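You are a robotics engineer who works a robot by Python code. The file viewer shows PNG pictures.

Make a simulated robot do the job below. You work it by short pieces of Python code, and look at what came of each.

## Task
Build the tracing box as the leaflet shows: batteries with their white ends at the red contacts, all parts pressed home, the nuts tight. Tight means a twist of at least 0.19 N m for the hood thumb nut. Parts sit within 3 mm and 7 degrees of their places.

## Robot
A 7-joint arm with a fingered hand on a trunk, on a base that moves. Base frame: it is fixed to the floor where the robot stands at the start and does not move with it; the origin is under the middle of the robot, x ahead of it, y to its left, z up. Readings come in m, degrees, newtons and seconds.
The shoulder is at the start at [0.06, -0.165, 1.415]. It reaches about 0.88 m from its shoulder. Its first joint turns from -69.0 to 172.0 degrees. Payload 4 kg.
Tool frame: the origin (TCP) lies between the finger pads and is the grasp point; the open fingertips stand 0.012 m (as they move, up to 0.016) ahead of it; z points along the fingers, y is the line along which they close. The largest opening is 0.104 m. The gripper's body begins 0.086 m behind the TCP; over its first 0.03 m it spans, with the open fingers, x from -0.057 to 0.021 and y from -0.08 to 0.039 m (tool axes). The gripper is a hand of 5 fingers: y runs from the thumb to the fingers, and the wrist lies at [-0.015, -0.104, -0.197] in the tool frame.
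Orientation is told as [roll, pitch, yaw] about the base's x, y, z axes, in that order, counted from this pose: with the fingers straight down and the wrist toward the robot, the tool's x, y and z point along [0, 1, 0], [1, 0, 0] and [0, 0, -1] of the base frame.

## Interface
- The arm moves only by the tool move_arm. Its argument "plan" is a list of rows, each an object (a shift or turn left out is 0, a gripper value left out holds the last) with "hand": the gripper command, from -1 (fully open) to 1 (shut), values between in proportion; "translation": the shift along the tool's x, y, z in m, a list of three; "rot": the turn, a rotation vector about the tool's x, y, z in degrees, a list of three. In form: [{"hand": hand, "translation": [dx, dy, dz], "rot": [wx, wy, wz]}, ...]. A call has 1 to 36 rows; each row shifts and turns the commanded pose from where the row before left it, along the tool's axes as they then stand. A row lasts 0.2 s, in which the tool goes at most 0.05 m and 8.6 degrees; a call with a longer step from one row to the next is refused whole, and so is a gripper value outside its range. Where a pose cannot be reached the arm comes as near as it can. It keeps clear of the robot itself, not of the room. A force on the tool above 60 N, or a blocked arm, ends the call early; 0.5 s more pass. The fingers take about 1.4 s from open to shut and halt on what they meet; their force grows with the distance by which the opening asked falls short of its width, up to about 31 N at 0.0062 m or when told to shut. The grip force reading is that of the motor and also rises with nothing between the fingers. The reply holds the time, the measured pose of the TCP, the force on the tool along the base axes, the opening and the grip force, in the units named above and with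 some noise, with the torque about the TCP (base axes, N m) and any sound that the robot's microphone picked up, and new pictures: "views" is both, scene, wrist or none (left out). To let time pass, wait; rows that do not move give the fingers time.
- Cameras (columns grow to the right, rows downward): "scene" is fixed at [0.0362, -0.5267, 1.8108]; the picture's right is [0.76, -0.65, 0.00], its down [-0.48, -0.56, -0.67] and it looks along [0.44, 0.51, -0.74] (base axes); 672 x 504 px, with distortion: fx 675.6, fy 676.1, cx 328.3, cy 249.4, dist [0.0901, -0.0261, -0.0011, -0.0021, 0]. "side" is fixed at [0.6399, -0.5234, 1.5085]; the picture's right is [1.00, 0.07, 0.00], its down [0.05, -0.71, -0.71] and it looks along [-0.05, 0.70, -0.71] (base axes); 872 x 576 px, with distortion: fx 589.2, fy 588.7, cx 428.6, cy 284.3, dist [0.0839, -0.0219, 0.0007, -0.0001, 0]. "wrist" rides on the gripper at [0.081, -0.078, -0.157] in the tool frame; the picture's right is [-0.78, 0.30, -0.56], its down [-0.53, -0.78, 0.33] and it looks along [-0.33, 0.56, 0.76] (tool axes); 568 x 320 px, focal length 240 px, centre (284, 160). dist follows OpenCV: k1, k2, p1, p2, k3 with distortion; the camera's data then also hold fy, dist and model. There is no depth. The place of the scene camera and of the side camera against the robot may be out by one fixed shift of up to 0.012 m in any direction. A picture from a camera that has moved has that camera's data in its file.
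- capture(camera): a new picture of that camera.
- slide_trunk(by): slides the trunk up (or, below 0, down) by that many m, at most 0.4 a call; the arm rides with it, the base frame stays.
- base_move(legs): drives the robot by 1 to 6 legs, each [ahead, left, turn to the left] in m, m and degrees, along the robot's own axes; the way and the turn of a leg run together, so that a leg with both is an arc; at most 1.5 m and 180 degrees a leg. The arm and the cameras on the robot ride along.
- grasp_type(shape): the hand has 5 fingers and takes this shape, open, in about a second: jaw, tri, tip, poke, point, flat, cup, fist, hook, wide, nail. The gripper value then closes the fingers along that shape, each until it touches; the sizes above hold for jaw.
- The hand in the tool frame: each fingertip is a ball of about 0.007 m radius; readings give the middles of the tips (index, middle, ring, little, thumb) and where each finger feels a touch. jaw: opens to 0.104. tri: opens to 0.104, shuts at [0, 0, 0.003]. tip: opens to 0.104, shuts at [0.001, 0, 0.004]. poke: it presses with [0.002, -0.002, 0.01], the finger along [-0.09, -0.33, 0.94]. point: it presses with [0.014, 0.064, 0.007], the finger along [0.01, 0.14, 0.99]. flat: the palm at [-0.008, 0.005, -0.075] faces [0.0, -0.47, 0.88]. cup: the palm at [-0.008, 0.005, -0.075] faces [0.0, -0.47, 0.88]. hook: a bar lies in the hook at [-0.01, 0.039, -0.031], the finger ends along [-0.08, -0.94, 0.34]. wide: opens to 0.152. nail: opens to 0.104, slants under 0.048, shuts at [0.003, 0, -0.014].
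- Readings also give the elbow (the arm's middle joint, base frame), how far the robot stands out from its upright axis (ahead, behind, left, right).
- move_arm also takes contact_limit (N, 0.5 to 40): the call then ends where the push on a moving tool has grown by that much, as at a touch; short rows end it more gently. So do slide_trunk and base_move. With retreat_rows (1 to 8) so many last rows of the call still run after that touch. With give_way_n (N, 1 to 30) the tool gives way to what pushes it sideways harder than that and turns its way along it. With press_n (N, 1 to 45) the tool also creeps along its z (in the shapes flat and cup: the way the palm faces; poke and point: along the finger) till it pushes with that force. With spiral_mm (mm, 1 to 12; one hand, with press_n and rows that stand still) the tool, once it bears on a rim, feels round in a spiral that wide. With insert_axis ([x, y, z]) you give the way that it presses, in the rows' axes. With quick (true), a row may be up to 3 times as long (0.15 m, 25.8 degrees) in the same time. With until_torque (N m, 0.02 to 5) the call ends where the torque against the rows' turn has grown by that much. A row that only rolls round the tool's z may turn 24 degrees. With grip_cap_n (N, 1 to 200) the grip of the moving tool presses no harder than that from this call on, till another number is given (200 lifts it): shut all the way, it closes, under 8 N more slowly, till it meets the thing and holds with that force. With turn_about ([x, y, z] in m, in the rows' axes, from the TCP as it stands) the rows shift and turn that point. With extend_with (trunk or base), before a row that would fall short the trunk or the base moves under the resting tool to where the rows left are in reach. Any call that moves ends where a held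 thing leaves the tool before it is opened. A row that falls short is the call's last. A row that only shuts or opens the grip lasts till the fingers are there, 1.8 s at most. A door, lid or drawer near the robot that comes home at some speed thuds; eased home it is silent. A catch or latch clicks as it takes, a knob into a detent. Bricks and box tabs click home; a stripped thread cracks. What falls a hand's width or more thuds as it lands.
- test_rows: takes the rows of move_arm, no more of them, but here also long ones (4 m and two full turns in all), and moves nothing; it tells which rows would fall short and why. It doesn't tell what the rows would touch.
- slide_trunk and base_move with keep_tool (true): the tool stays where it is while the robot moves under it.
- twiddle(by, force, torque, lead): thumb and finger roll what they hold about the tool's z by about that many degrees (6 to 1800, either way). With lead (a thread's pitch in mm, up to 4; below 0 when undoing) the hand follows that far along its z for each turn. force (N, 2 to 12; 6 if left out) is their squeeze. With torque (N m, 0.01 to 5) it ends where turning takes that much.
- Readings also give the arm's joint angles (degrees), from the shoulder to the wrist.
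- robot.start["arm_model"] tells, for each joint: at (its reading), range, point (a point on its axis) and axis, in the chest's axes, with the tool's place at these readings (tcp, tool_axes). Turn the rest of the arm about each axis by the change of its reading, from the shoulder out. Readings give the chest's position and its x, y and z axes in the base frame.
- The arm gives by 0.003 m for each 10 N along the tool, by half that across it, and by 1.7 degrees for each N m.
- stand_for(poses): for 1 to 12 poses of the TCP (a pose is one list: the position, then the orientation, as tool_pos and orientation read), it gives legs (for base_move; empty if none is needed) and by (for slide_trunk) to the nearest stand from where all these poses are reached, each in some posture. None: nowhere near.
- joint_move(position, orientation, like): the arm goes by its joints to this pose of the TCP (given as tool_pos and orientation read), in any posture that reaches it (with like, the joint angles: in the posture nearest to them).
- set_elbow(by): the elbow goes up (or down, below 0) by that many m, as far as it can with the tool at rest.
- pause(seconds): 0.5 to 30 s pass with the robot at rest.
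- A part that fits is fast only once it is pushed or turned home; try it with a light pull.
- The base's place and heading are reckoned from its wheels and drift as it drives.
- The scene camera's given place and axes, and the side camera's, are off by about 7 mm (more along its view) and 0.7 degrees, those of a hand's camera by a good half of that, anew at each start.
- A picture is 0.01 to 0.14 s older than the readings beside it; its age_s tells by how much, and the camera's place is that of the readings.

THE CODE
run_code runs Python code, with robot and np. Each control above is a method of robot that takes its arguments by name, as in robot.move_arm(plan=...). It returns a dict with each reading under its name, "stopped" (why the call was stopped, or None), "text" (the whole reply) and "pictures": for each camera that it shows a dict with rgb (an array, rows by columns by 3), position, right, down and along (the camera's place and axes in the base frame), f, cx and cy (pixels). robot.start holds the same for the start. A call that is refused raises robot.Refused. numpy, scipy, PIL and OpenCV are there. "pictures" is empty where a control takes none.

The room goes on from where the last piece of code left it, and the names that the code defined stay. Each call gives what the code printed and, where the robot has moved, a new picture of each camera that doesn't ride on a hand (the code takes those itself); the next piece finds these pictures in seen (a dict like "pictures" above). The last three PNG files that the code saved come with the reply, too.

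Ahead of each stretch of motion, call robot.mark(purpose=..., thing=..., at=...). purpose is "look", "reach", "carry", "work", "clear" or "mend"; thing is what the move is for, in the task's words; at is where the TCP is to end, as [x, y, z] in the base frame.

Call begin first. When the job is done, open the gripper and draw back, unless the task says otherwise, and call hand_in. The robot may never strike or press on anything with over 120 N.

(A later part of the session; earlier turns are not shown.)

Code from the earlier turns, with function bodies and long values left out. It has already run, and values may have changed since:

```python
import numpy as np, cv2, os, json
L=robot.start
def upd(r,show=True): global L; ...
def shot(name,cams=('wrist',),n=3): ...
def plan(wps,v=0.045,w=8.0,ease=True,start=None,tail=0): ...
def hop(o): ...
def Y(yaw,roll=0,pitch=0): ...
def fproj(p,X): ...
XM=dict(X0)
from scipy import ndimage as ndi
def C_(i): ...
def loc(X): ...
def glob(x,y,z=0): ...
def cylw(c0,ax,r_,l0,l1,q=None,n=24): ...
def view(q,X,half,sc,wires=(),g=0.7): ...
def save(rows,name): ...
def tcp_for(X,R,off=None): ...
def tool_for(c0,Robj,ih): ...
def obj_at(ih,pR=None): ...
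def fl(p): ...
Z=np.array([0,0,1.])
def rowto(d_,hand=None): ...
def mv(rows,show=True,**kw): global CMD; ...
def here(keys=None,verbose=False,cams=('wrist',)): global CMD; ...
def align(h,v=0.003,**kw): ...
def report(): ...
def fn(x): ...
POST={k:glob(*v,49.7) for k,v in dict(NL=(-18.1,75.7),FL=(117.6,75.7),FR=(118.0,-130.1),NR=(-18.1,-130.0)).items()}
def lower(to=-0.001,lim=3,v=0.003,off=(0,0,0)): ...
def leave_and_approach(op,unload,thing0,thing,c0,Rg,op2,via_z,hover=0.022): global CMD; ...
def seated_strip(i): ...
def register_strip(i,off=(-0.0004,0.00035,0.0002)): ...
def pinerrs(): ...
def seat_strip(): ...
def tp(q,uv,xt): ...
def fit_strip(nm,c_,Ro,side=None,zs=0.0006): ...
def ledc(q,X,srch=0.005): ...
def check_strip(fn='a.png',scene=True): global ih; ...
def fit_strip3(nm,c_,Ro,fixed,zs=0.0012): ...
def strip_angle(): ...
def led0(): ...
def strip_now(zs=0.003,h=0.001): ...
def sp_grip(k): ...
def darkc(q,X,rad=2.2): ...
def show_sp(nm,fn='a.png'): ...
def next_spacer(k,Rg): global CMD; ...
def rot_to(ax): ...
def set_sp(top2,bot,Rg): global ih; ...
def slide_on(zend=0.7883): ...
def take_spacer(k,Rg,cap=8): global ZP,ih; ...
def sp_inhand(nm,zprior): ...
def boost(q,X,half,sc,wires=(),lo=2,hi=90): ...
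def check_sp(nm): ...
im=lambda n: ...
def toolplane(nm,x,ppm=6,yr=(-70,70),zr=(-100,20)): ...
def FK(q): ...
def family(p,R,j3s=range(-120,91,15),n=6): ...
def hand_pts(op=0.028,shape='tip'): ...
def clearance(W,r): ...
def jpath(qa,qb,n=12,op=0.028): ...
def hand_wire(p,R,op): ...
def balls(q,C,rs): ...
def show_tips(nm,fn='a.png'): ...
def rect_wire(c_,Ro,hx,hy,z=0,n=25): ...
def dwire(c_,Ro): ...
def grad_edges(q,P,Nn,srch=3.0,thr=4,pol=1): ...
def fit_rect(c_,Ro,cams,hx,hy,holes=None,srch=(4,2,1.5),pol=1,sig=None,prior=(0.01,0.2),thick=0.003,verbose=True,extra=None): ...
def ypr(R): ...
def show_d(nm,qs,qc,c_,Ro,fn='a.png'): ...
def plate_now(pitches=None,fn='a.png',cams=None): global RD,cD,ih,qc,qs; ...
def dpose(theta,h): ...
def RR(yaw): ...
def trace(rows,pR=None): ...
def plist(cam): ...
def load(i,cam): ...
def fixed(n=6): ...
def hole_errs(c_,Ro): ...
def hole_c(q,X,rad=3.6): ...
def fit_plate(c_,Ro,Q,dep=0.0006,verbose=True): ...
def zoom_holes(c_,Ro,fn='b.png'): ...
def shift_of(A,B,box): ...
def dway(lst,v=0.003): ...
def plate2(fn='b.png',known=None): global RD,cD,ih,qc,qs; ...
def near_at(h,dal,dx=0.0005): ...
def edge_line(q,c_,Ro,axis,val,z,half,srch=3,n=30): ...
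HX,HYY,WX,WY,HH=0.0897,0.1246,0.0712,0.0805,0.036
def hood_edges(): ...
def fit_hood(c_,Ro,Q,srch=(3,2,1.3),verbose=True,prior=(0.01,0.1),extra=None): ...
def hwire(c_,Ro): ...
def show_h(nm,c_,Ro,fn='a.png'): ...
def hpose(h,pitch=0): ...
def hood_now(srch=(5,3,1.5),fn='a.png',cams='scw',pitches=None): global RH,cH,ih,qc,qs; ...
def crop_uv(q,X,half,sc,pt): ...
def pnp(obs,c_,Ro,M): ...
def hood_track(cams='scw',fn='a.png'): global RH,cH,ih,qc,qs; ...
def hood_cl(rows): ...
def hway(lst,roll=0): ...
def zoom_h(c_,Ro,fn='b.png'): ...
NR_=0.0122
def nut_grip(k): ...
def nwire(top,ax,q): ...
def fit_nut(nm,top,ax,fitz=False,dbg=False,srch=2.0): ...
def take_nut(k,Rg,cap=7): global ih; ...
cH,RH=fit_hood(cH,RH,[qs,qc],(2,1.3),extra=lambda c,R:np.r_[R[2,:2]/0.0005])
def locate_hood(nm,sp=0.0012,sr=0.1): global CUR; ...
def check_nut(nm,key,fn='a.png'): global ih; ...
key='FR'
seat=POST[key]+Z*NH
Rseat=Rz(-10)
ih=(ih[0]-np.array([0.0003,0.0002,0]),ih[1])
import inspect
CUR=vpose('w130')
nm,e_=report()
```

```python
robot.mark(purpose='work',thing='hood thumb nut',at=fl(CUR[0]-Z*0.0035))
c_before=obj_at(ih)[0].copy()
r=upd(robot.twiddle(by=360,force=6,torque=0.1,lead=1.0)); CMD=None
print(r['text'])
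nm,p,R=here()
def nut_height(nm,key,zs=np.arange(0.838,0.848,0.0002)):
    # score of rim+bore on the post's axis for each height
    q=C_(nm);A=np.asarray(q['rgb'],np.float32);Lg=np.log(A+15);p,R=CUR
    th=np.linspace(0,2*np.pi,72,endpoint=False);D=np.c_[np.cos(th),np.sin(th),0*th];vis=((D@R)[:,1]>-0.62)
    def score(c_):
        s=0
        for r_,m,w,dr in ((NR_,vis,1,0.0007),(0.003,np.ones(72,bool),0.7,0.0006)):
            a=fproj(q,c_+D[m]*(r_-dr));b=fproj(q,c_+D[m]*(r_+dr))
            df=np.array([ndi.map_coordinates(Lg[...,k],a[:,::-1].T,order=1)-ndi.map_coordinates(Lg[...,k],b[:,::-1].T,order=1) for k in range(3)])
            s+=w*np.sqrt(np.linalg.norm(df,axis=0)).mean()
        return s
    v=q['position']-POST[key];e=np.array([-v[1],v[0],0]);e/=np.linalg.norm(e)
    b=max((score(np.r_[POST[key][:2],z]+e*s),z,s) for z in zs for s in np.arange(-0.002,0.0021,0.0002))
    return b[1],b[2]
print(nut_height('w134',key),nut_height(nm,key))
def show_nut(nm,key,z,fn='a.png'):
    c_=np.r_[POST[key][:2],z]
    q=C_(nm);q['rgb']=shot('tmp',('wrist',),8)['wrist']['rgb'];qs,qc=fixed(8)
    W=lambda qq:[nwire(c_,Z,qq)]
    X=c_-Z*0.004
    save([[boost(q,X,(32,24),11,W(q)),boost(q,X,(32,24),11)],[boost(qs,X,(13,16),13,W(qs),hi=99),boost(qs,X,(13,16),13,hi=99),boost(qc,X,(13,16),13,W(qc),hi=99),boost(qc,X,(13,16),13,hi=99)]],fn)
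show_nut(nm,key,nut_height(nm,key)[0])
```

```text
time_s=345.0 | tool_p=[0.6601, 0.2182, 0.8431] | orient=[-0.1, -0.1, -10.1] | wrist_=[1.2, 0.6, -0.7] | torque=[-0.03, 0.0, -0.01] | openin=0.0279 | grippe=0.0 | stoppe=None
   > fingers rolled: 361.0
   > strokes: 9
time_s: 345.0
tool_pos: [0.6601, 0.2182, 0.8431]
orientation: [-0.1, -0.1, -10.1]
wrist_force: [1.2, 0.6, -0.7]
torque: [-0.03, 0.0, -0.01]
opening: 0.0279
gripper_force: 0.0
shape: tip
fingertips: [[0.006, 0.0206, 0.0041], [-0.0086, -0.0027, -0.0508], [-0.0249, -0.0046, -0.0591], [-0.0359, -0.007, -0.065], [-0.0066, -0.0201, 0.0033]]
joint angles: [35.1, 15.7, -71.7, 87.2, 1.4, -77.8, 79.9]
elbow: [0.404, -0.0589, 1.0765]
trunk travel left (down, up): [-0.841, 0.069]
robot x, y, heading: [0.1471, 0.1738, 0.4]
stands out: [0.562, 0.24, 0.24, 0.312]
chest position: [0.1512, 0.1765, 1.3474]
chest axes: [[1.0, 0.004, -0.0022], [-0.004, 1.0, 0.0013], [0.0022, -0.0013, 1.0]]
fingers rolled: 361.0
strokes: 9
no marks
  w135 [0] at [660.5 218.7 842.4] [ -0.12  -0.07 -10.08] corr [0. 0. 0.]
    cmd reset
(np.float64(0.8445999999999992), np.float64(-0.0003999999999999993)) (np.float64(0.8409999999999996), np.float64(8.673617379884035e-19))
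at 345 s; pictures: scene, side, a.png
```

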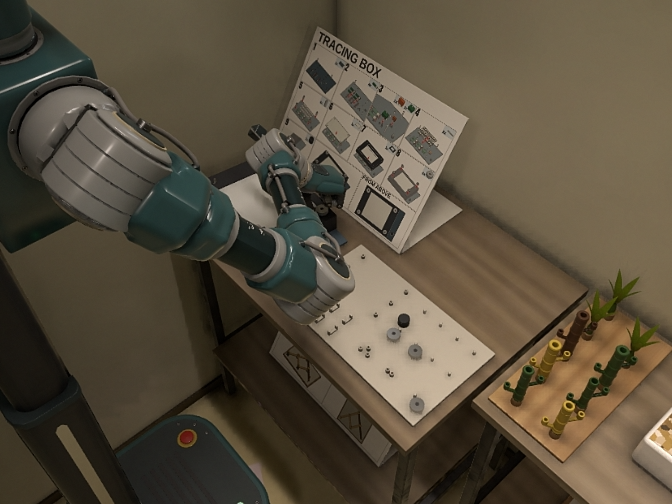

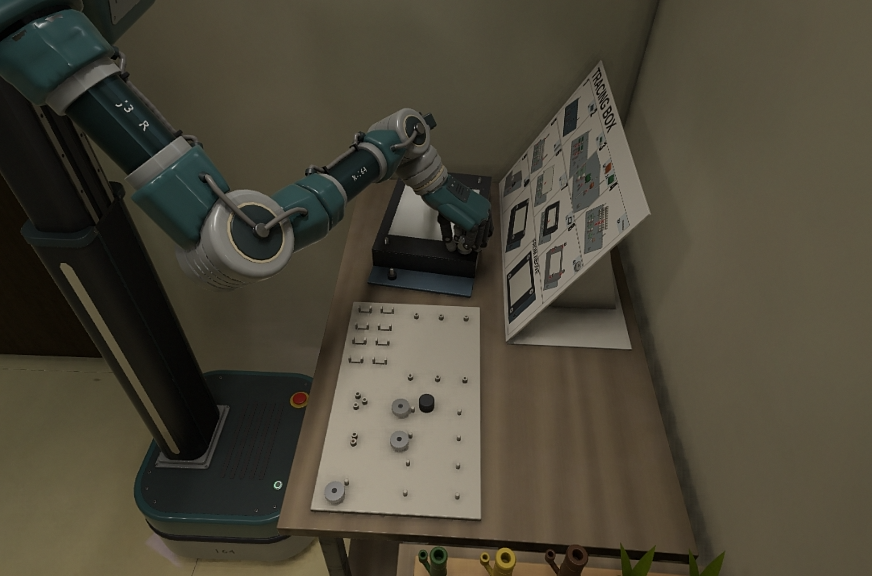

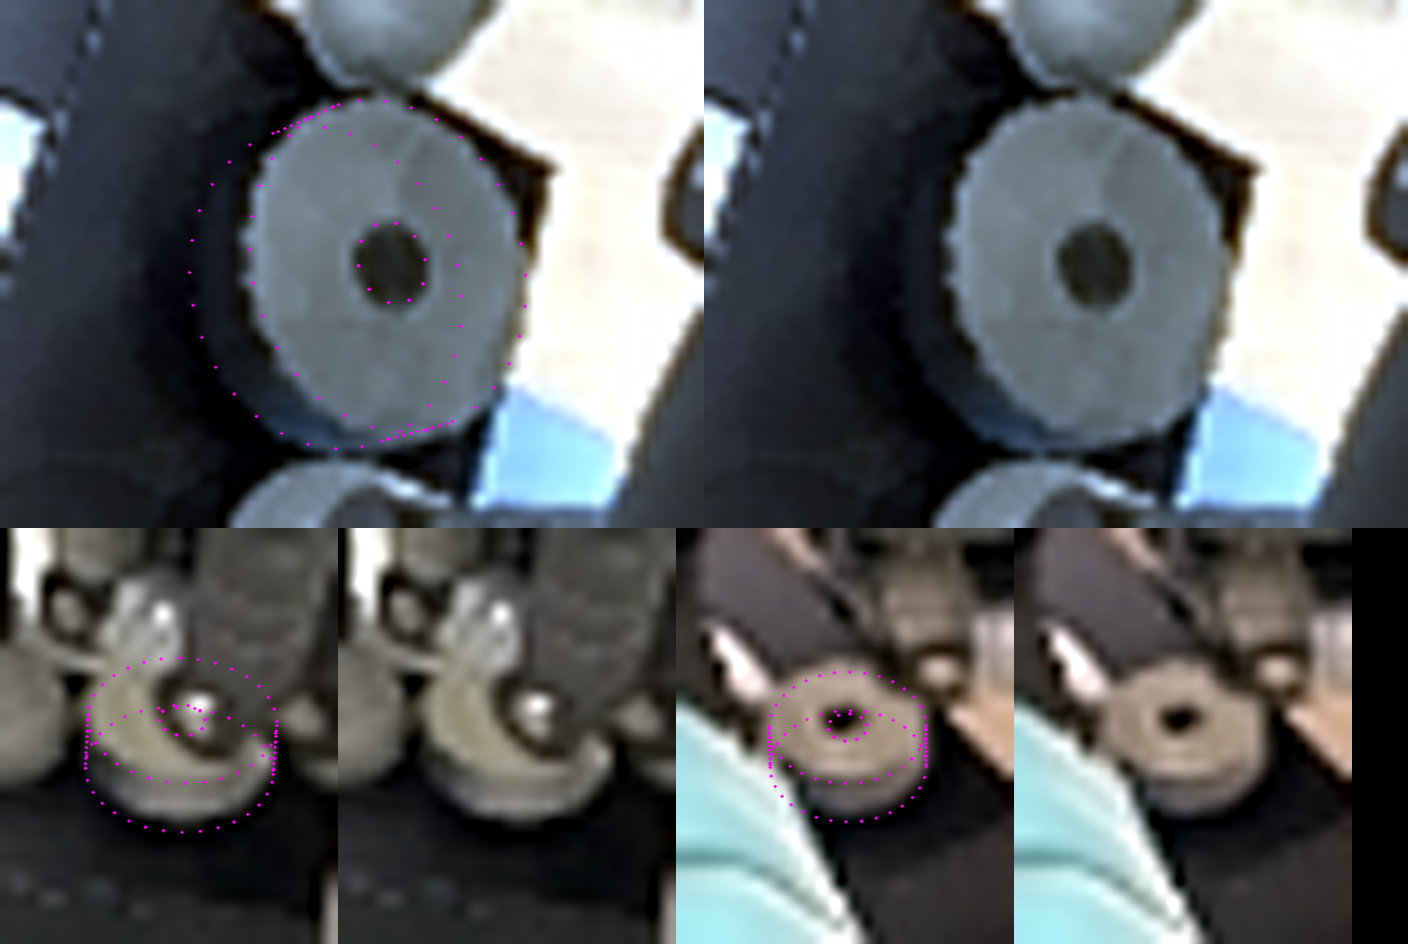

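```python
r=upd(robot.twiddle(by=1000,force=8,torque=0.25,lead=1.0)); CMD=None
print(r['text'])
nm,p,R=here()
print(nut_height(nm,key))
show_nut(nm,key,0.8407)
```

```text
time_s=411.0 | tool_p=[0.6751, 0.2278, 0.8387] | orient=[-0.5, 0.5, -99.8] | wrist_=[2.2, 0.2, 5.8] | torque=[0.21, -0.06, -0.03] | openin=0.0536 | grippe=0.1 | stoppe=None
   > mean force: [0.49, 1.42, 4.68]
   > touch: [-, -, -, -, [0.0037, -0.0388, 0.0118]]
   > fingers rolled: 949.0
   > strokes: 21
time_s: 411.0
tool_pos: [0.6751, 0.2278, 0.8387]
orientation: [-0.5, 0.5, -99.8]
wrist_force: [2.2, 0.2, 5.8]
mean force: [0.49, 1.42, 4.68]
torque: [0.21, -0.06, -0.03]
opening: 0.0536
gripper_force: 0.1
shape: tip
fingertips: [[0.0001, 0.0335, 0.0045], [-0.0085, -0.0044, -0.0472], [-0.0254, -0.0076, -0.0553], [-0.036, -0.0083, -0.0614], [-0.0003, -0.0352, 0.0028]]
touch: [-, -, -, -, [0.0037, -0.0388, 0.0118]]
joint angles: [45.0, -17.8, -49.0, 32.6, 1.4, -105.7, 140.8]
elbow: [0.4458, 0.1337, 1.1329]
trunk travel left (down, up): [-0.841, 0.069]
robot x, y, heading: [0.1471, 0.1738, 0.4]
stands out: [0.589, 0.24, 0.24, 0.24]
chest position: [0.1519, 0.1778, 1.3462]
chest axes: [[1.0, 0.0042, -0.0023], [-0.0042, 1.0, 0.0001], [0.0023, -0.0001, 1.0]]
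fingers rolled: 949.0
strokes: 21
  w136 [3] at [675.4 227.9 838.5] [ -0.48   0.51 -99.83] corr [-0.2  0.4 -0.5]
    cmd reset
(np.float64(0.8413999999999996), np.float64(-0.0007999999999999995))
at 411 s; pictures: scene, side, a.png
```

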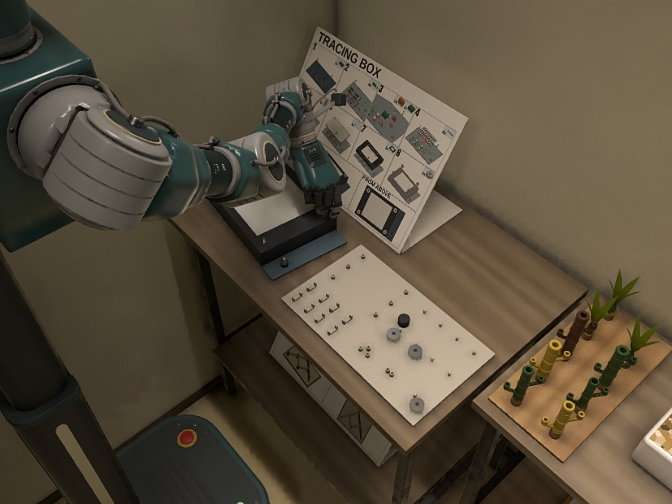

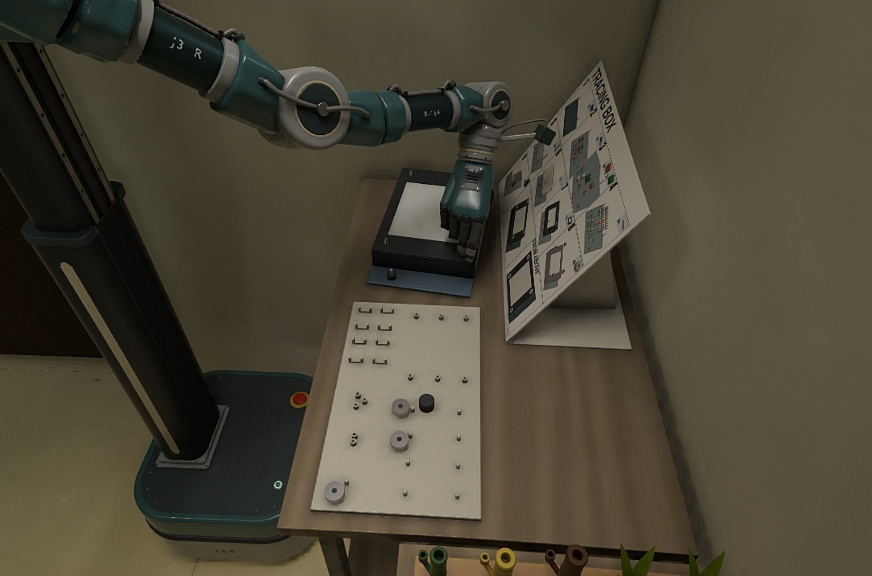

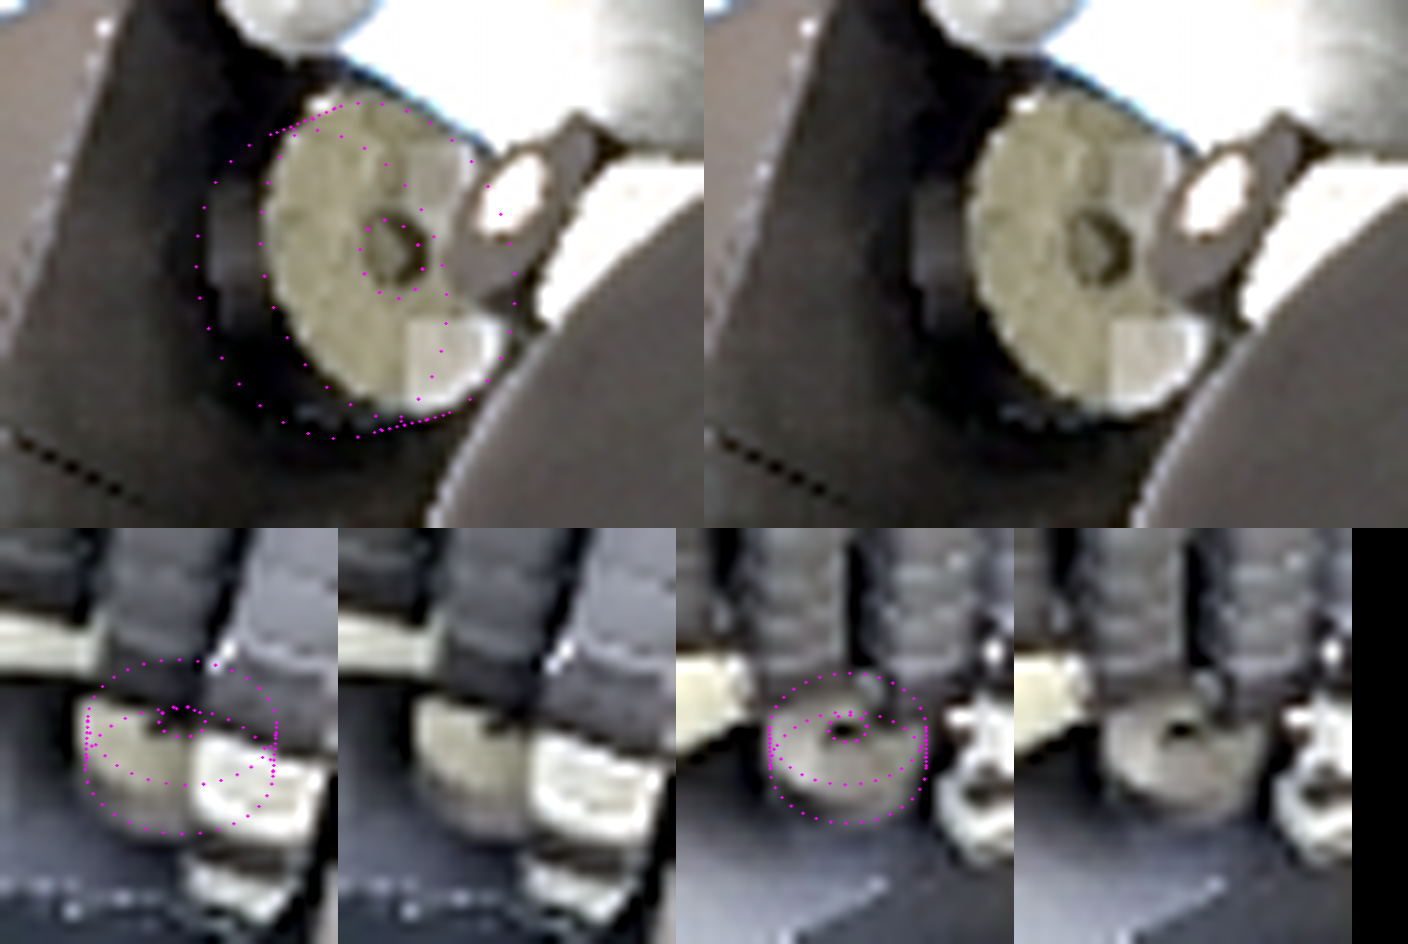

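```python
print({k:v for k,v in r.items() if k not in ('pictures','text')})
print([ (j['range']) for j in robot.start['arm_model']['joints']] if 'joints' in robot.start['arm_model'] else robot.start['arm_model'])
qs,qc=fixed(8)
W=lambda qq:[cylw(POST[k],-Z,0.0027,0,0.01,qq,12) for k in POST]
save([[boost(qs,POST[k],(16,16),10,W(qs),hi=99) for k in ('NR','NL','FL')]+[boost(qs,XM['shaft'],(16,16),10,[cylw(XM['shaft'],-Z,0.003,0,0.008,qs,12)],hi=99)],[boost(qc,POST['NR'],(16,16),10,W(qc),hi=99),boost(qc,XM['shaft'],(16,16),10,[cylw(XM['shaft'],-Z,0.003,0,0.008,qc,12)],hi=99)]],'a.png')
```

```text
{'stopped': None, 'time_s': 411.0, 'tool_pos': [0.6751, 0.2278, 0.8387], 'orientation': [-0.5, 0.5, -99.8], 'wrist_force': [2.2, 0.2, 5.8], 'mean force': [0.49, 1.42, 4.68], 'torque': [0.21, -0.06, -0.03], 'opening': 0.0536, 'gripper_force': 0.1, 'shape': 'tip', 'fingertips': [[0.0001, 0.0335, 0.0045], [-0.0085, -0.0044, -0.0472], [-0.0254, -0.0076, -0.0553], [-0.036, -0.0083, -0.0614], [-0.0003, -0.0352, 0.0028]], 'touch': [None, None, None, None, [0.0037, -0.0388, 0.0118]], 'joint angles': [45.0, -17.8, -49.0, 32.6, 1.4, -105.7, 140.8], 'elbow': [0.4458, 0.1337, 1.1329], 'trunk travel left (down, up)': [-0.841, 0.069], 'robot x, y, heading': [0.1471, 0.1738, 0.4], 'stands out': [0.589, 0.24, 0.24, 0.24], 'chest position': [0.1519, 0.1778, 1.3462], 'chest axes': [[1.0, 0.0042, -0.0023], [-0.0042, 1.0, 0.0001], [0.0023, -0.0001, 1.0]], 'fingers rolled': 949.0, 'strokes': 21}
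{'at': [-1.68, -10.34, -81.62, 99.89, 139.52, 100.29, -109.41], 'range': [[-66.0, 170.0], [-23.0, 147.0], [-147.0, 147.0], [2.0, 144.0], [-164.0, 164.0], [-115.0, 115.0], [-172.0, 172.0]], 'point': [[0.0595, -0.095, -0.0001], [0.0595, -0.165, -0.0001], [0.0566, -0.1467, -0.1004], [0.0528, -0.0846, -0.331], [0.0685, 0.0173, -0.315], [0.1019, 0.2193, -0.2411], [0.135, 0.2193, -0.285]], 'axis': [[0.0, -1.0, 0.0], [-0.9996, 0.0, 0.029], [-0.0286, 0.1795, -0.9834], [0.9881, -0.1434, -0.0549], [0.1535, 0.9279, 0.3396], [-0.753, 0.3324, -0.5678], [0.6021, 0.0, -0.7984]], 'slides': [False, False, False, False, False, False, False], 'tcp': [0.2064, 0.2343, -0.4383], 'tool_axes': [[0.0, 1.0, 0.0], [1.0, 0.0, 0.0003], [0.0003, 0.0, -1.0]]}
at 411 s; pictures: a.png
```

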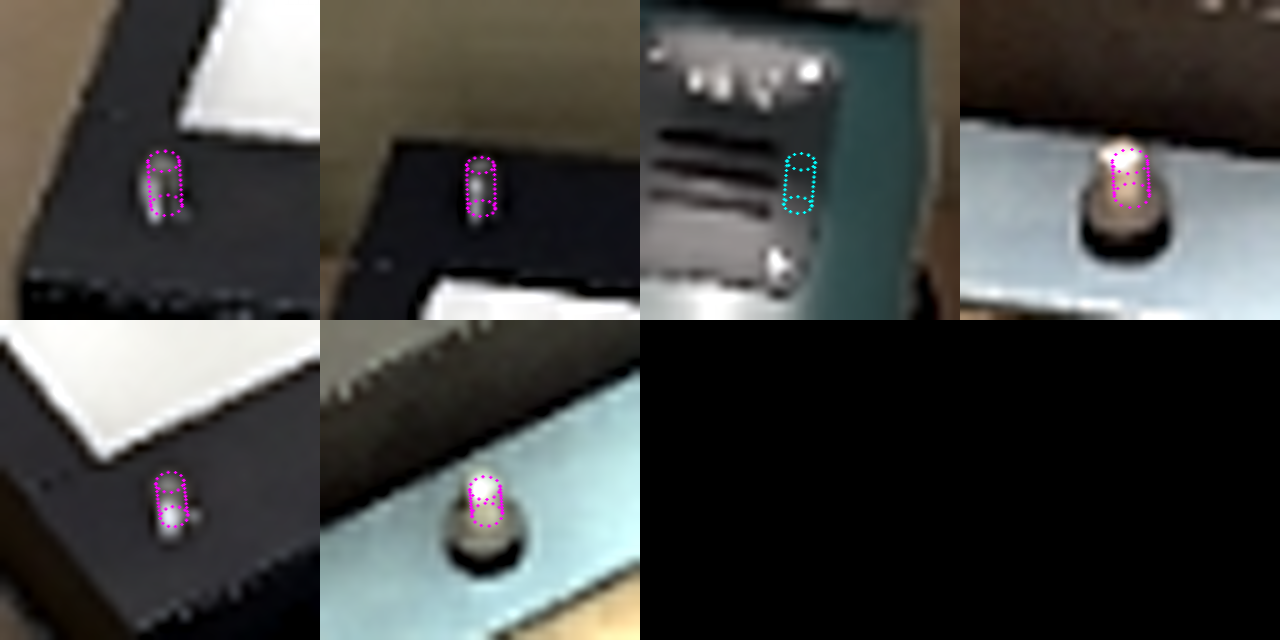

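```python
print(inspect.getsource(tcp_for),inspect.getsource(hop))
HAND=hop(0.0536)
Rg=Y(-25); pg=np.r_[tcp_for(POST[key],Rg)[:2],0.8418]
robot.mark(purpose='mend',thing='hood thumb nut',at=fl(pg))
p,R=CUR
rows=plan([(p+Z*0.005,R,None,0.006),(pg+Z*0.002,Y(-75),hop(0.048),0.008),(pg+Z*0.0005,Rg,hop(0.040),0.008)],start=CUR,tail=1)
print(len(rows));print(robot.test_rows(plan=rows)['text'])
mv(rows)
nm,p,R=here()
t2=fit_nut(nm,np.r_[POST[key][:2],0.8407],Z);print('nut in tool',np.round(R.T@(t2-p)*1000,2),np.round((t2-POST[key])*1000,2))
show_nut(nm,key,0.8407);print(L['text'])
```

```text
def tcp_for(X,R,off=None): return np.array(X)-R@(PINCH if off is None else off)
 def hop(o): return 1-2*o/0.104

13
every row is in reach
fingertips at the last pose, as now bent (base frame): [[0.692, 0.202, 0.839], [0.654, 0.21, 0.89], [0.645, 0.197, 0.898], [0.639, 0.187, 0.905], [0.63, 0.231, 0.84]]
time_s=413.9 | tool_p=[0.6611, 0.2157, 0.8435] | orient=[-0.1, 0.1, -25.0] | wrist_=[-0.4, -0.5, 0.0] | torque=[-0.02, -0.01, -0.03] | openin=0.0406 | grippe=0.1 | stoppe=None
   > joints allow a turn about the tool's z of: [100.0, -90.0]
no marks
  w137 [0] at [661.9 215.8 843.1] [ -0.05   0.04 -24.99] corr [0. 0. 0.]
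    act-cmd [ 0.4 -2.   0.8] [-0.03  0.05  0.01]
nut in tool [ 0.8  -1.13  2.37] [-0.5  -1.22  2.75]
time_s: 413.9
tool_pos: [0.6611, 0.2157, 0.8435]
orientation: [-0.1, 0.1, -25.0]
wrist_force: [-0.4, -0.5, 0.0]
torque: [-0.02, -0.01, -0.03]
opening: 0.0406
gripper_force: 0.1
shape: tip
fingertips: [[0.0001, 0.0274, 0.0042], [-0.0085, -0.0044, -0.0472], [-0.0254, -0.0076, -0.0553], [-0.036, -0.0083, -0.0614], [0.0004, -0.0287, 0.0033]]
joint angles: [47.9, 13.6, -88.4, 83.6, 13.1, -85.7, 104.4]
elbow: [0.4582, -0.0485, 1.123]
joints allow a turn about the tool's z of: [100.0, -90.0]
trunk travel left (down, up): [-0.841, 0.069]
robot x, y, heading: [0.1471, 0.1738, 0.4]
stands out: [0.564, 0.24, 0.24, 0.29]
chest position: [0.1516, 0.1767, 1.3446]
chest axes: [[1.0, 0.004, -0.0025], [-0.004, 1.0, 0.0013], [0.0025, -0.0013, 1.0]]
at 414 s; pictures: scene, side, a.png
```

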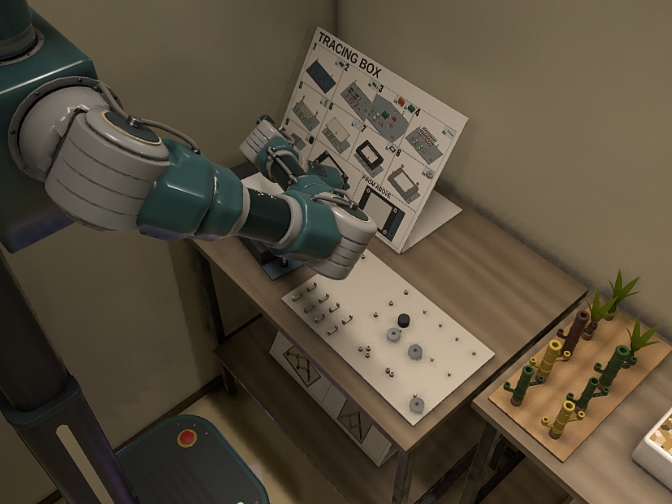

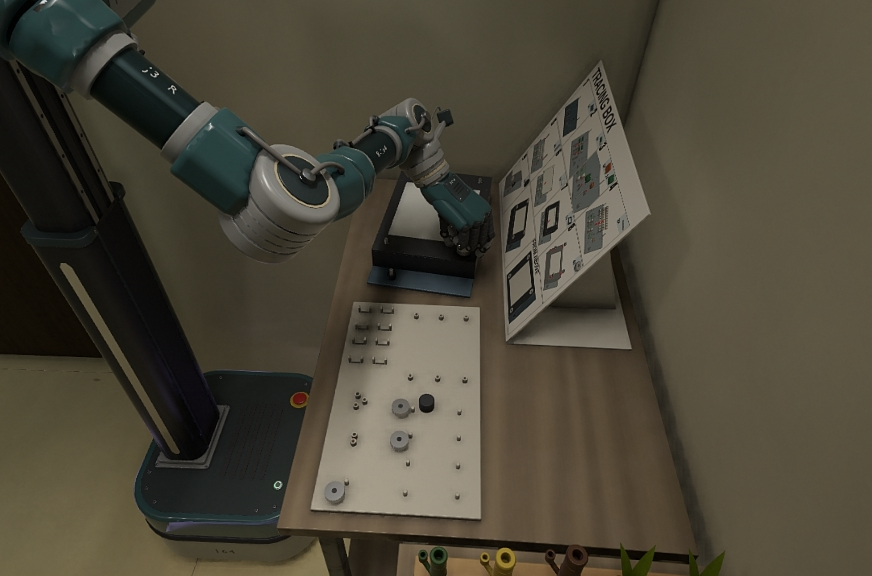

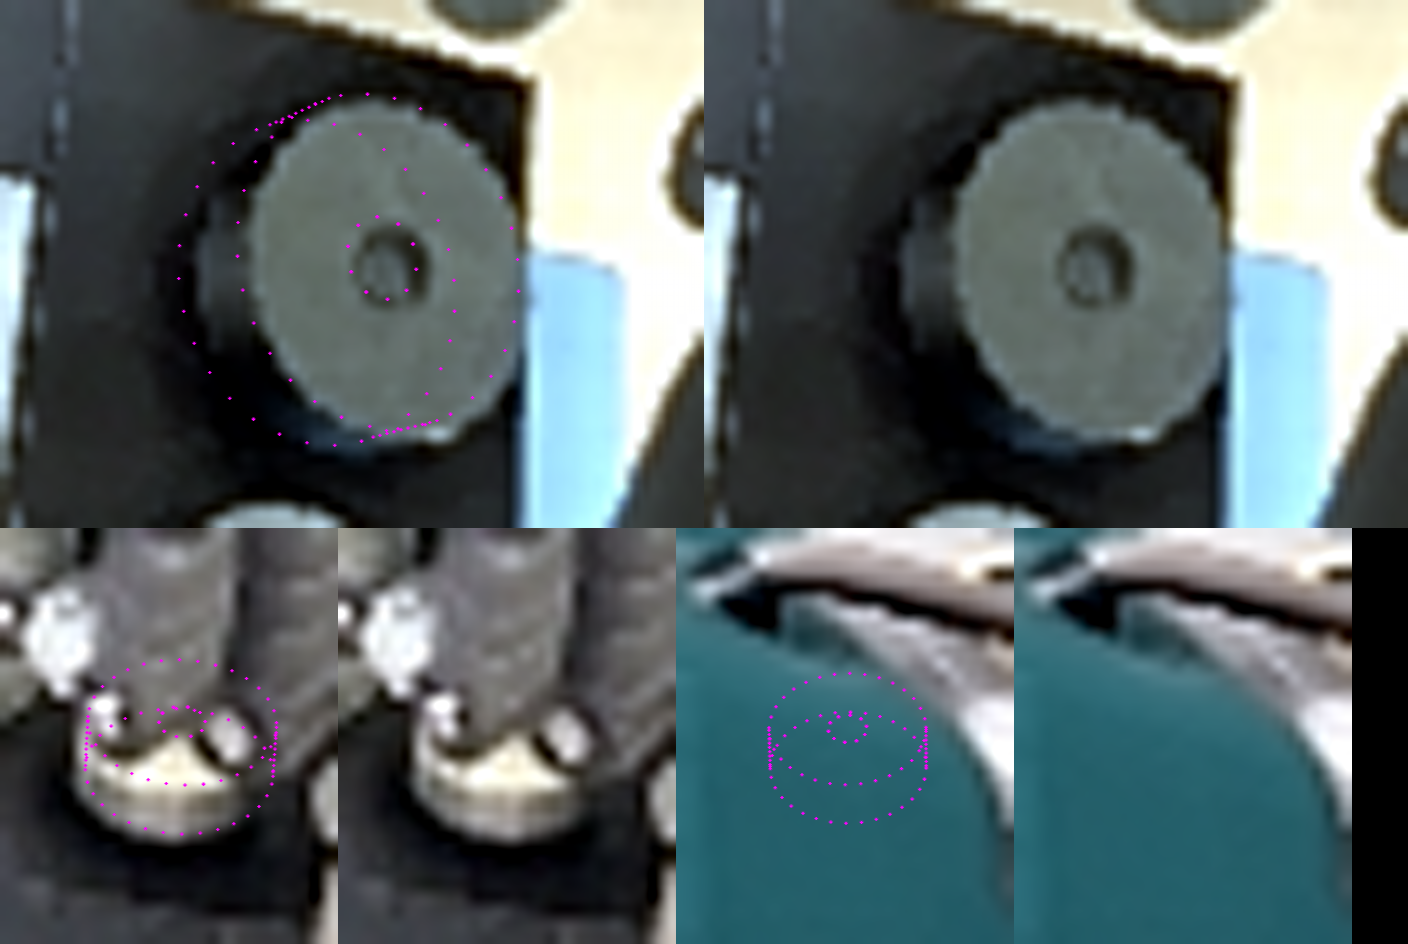

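```python
p,R=CUR
mv([rowto(R@np.array([0.0003,-0.0005,0])-Z*0.0022),{'hand':1.0}],grip_cap_n=28); HAND=1.0
print(L['text'])
nm,p,R=here()
t2=fit_nut(nm,np.r_[POST[key][:2],0.8404],Z);print('nut in tool',np.round(R.T@(t2-p)*1000,2))
r0=upd(robot.pause(seconds=0.5));print(r0['text'])
show_nut(nm,key,0.8404)
```

```text
time_s=415.7 | tool_p=[0.6629, 0.2185, 0.8417] | orient=[0.0, 0.1, -25.1] | wrist_=[1.6, 1.9, -0.9] | torque=[0.01, -0.06, 0.01] | openin=0.016 | grippe=28.4 | stoppe=None
   > touch: [[0.0003, 0.0108, 0.0037], -, -, -, [-0.0004, -0.0129, 0.003]]
   > joints allow a turn about the tool's z of: [100.0, -90.0]
time_s: 415.7
tool_pos: [0.6629, 0.2185, 0.8417]
orientation: [0.0, 0.1, -25.1]
wrist_force: [1.6, 1.9, -0.9]
torque: [0.01, -0.06, 0.01]
opening: 0.016
gripper_force: 28.4
shape: tip
fingertips: [[0.0007, 0.0154, 0.0036], [-0.0091, -0.0025, -0.0532], [-0.0249, -0.0067, -0.0611], [-0.0364, -0.0074, -0.067], [0.0004, -0.0166, 0.0027]]
touch: [[0.0003, 0.0108, 0.0037], -, -, -, [-0.0004, -0.0129, 0.003]]
joint angles: [47.7, 13.3, -88.4, 83.0, 12.9, -85.5, 104.5]
elbow: [0.4586, -0.0464, 1.1174]
joints allow a turn about the tool's z of: [100.0, -90.0]
trunk travel left (down, up): [-0.841, 0.069]
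robot x, y, heading: [0.1472, 0.1738, 0.4]
stands out: [0.557, 0.24, 0.24, 0.288]
chest position: [0.1526, 0.1779, 1.3445]
chest axes: [[1.0, 0.0042, -0.003], [-0.0042, 1.0, 0.0009], [0.003, -0.0009, 1.0]]
no marks
  w138 [0] at [663.6 218.2 841.4] [ -0.01   0.02 -25.07] corr [0. 0. 0.]
    act-cmd [ 2.4 -0.1  1.3] [-0.    0.02 -0.07]
nut in tool [-1.55 -0.79  0.96]
time_s=416.2 | tool_p=[0.6626, 0.2187, 0.8417] | orient=[0.0, 0.1, -25.1] | wrist_=[2.2, 1.7, 0.1] | torque=[-0.03, -0.06, 0.01] | openin=0.0152 | grippe=28.5 | stoppe=None
   > mean force: [1.43, 2.23, -0.26]
   > touch: [[0.0006, 0.0115, 0.0044], -, -, -, [0.0005, -0.0125, 0.0025]]
time_s: 416.2
tool_pos: [0.6626, 0.2187, 0.8417]
orientation: [0.0, 0.1, -25.1]
wrist_force: [2.2, 1.7, 0.1]
mean force: [1.43, 2.23, -0.26]
torque: [-0.03, -0.06, 0.01]
opening: 0.0152
gripper_force: 28.5
shape: tip
fingertips: [[0.0007, 0.0154, 0.0036], [-0.0087, -0.0032, -0.0576], [-0.0248, -0.006, -0.0649], [-0.0361, -0.0056, -0.0704], [0.0004, -0.0166, 0.0027]]
touch: [[0.0006, 0.0115, 0.0044], -, -, -, [0.0005, -0.0125, 0.0025]]
joint angles: [47.7, 13.3, -88.4, 83.0, 12.9, -85.5, 104.5]
elbow: [0.4586, -0.0464, 1.1174]
trunk travel left (down, up): [-0.841, 0.069]
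robot x, y, heading: [0.1472, 0.1738, 0.4]
stands out: [0.557, 0.24, 0.24, 0.288]
chest position: [0.1524, 0.1781, 1.3445]
chest axes: [[1.0, 0.0042, -0.0029], [-0.0042, 1.0, 0.0008], [0.0029, -0.0008, 1.0]]
at 416 s; pictures: scene, side, a.png
```

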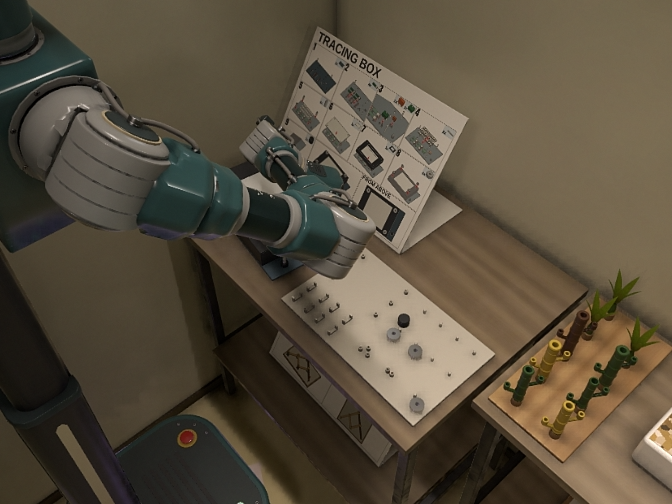

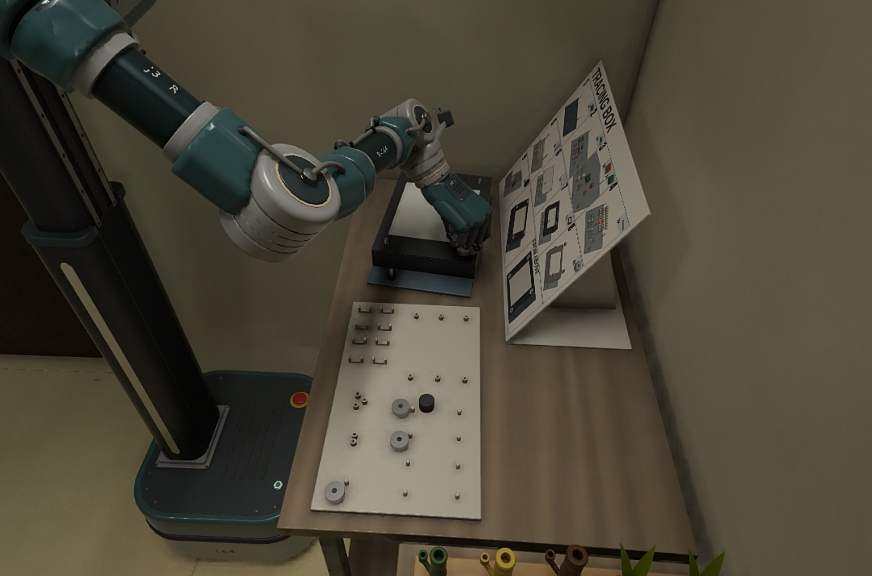

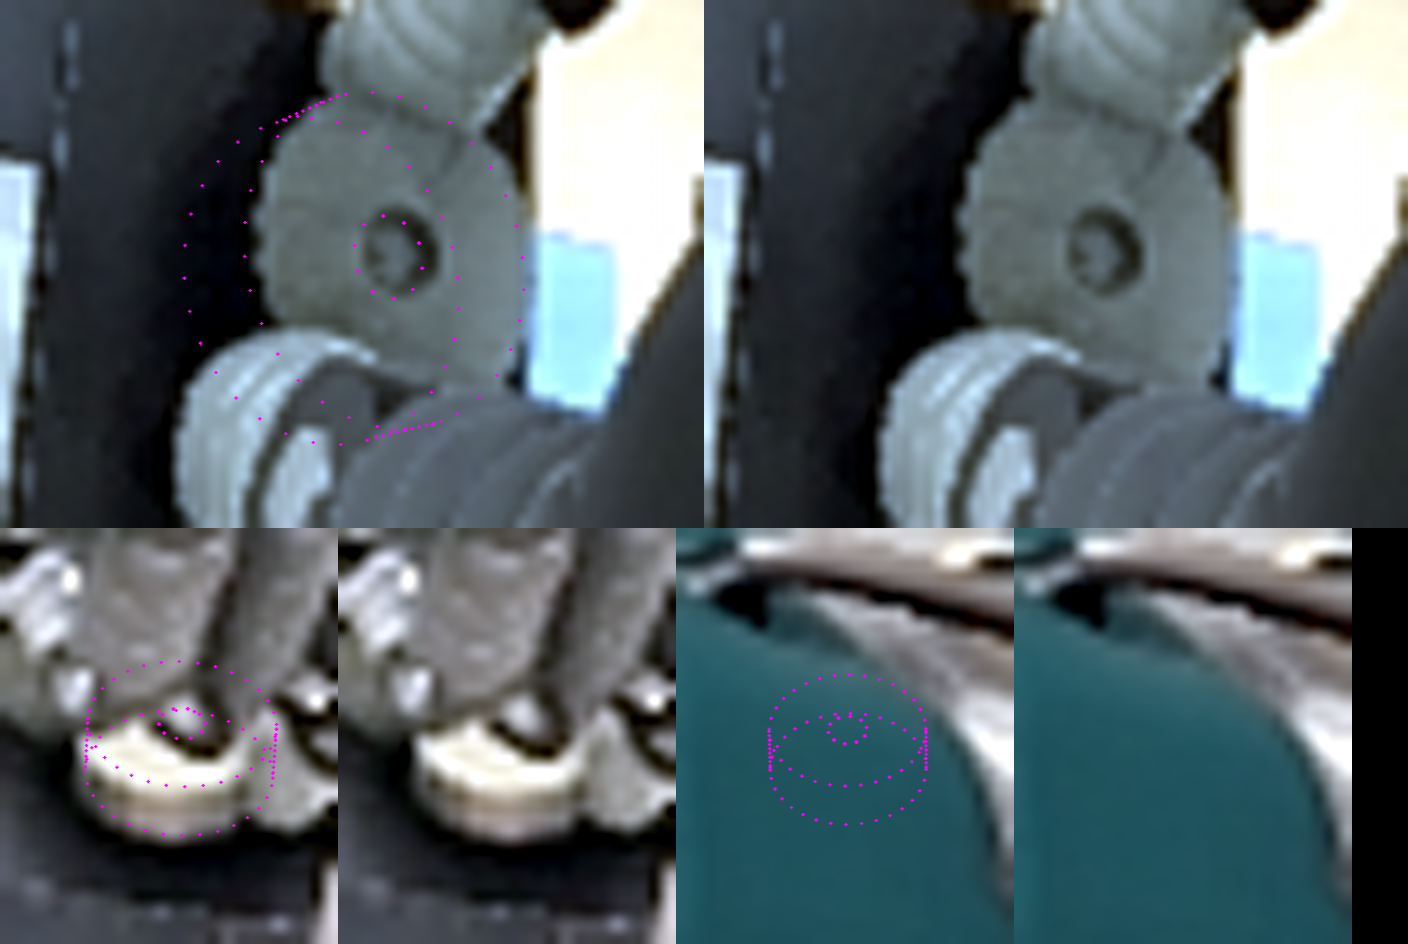

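```python
robot.mark(purpose='work',thing='hood thumb nut',at=fl(CUR[0]))
r=mv([{'hand':1.0,'rot':[0,0,2.0]} for i in range(30)],until_torque=0.23,turn_about=[0.0,-0.0005,0.0]);CMD=None
print(r['text'])
nm,p,R=here()
show_nut(nm,key,0.8404)
```

```text
time_s=423.3 | tool_p=[0.663, 0.2084, 0.8416] | orient=[0.1, -0.4, -82.2] | wrist_=[3.1, -4.1, -0.7] | torque=[0.04, 0.0, -0.01] | openin=0.0055 | grippe=27.8 | stoppe=stopped in row 30: the held thing left the tool; the commanded pose is now the measured one
   > joints allow a turn about the tool's z of: [40.0, -150.0]
   > stopped in row 30: the held thing left the tool; the commanded pose is now the measured one
time_s: 423.3
tool_pos: [0.663, 0.2084, 0.8416]
orientation: [0.1, -0.4, -82.2]
wrist_force: [3.1, -4.1, -0.7]
torque: [0.04, 0.0, -0.01]
opening: 0.0055
gripper_force: 27.8
shape: tip
fingertips: [[0.0021, 0.0003, 0.0009], [-0.0091, -0.002, -0.0591], [-0.0257, -0.004, -0.065], [-0.0371, -0.0051, -0.0711], [0.0129, 0.0067, -0.0042]]
joint angles: [49.0, -3.1, -80.7, 55.4, 26.9, -106.0, 142.3]
elbow: [0.4666, 0.0529, 1.1302]
joints allow a turn about the tool's z of: [40.0, -150.0]
trunk travel left (down, up): [-0.842, 0.068]
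robot x, y, heading: [0.1471, 0.1735, 0.4]
stands out: [0.545, 0.24, 0.24, 0.24]
chest position: [0.1523, 0.176, 1.3467]
chest axes: [[1.0, 0.003, -0.0031], [-0.003, 1.0, 0.0013], [0.0031, -0.0013, 1.0]]
stopped in row 30: the held thing left the tool; the commanded pose is now the measured one
no marks
  w139 [0] at [663.6 208.2 841.5] [  0.1   -0.49 -82.23] corr [0. 0. 0.]
    cmd reset
at 423 s; pictures: scene, side, a.png
```

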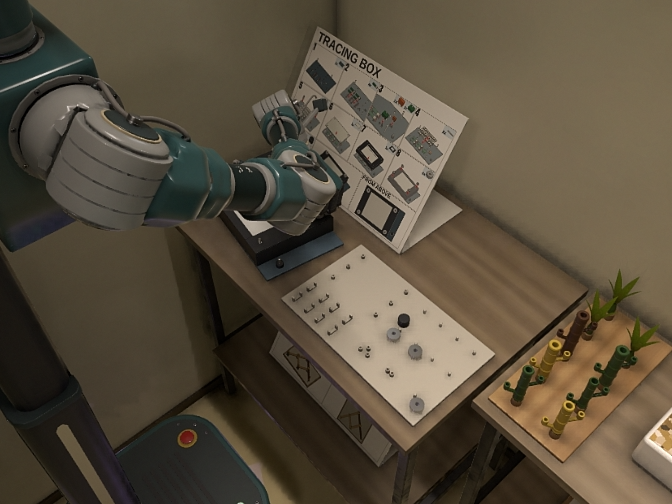

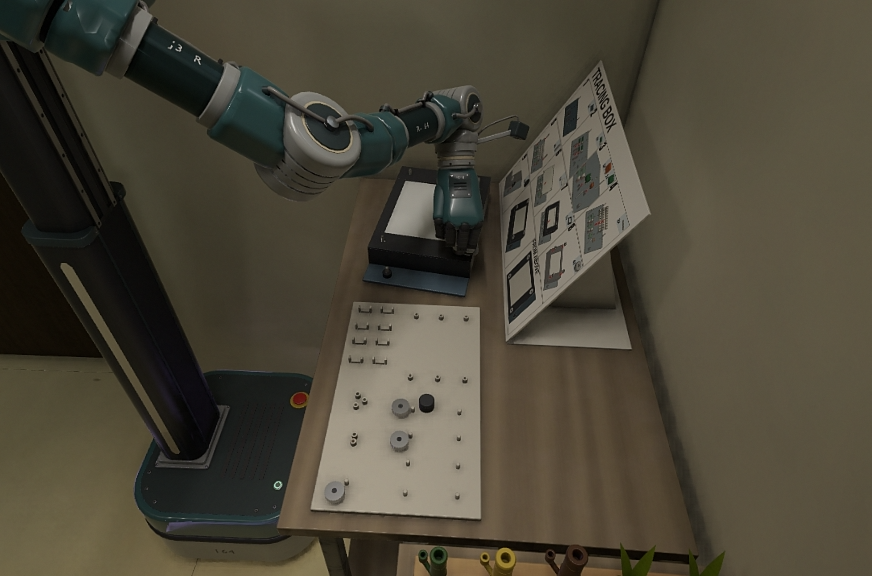

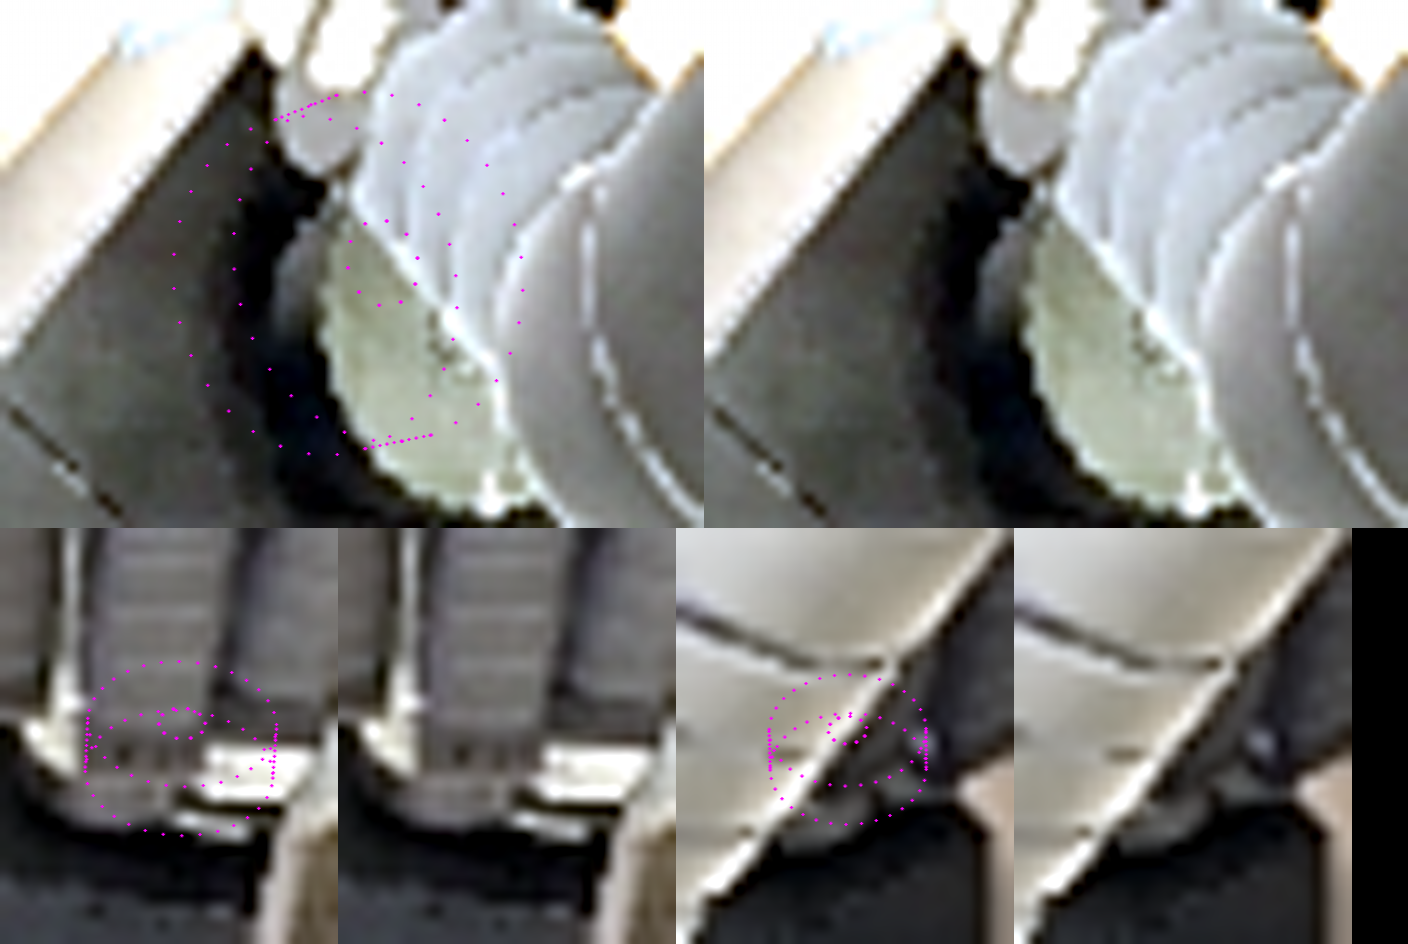

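```python
qs,qc=fixed(10)
print([ (k,type(v)) for k,v in XM.items()][:60])
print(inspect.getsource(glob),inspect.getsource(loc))
W=[hwire(cH,RH),rect_wire(cH,RH,HX,HYY,-HH),np.array(list(POST.values())+[XM['shaft']])]
save([[view(qs,cH-[0,0.03,0.02],(90,80),4,W,g=0.55),view(qc,cH-[0,0.03,0.02],(80,80),4,W,g=0.55)],[view(C_(nm),POST['FR'],(284,160),2,W,g=0.55)]],'a.png')
```

```text
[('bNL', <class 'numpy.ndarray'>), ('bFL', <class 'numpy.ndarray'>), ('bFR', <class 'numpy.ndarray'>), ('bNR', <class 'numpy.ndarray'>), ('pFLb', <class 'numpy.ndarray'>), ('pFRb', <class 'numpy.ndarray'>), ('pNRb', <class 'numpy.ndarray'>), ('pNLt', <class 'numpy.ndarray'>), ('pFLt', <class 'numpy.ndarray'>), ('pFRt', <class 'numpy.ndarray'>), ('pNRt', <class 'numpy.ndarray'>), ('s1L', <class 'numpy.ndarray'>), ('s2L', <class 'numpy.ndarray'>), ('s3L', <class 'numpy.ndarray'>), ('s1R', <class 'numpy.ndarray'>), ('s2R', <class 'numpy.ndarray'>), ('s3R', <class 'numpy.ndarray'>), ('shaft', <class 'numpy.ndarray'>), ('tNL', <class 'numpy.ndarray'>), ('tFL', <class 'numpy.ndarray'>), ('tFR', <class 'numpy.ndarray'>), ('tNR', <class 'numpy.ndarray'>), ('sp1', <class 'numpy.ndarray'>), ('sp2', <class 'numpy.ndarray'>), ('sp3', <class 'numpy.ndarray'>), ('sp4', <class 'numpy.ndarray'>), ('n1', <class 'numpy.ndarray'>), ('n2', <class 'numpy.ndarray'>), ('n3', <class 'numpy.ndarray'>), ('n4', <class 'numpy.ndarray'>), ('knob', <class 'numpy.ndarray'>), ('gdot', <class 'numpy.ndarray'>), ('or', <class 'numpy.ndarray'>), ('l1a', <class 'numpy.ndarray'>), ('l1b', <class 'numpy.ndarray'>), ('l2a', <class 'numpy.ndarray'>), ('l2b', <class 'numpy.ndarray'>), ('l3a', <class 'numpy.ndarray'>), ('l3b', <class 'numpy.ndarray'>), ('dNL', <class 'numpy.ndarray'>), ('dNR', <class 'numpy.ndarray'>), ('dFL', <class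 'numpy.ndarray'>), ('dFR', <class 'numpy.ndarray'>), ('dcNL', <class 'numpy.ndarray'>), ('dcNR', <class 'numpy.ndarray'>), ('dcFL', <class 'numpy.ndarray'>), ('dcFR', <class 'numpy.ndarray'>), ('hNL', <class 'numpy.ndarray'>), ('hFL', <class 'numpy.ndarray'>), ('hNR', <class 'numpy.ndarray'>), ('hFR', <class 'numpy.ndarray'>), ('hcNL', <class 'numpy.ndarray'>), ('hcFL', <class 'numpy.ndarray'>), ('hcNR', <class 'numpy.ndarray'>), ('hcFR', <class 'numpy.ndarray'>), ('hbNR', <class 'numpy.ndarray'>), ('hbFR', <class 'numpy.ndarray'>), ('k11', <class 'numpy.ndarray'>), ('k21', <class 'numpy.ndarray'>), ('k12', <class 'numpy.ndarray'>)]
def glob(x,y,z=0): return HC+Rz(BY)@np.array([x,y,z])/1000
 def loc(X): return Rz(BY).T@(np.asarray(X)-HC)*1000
at 423 s; pictures: a.png
```

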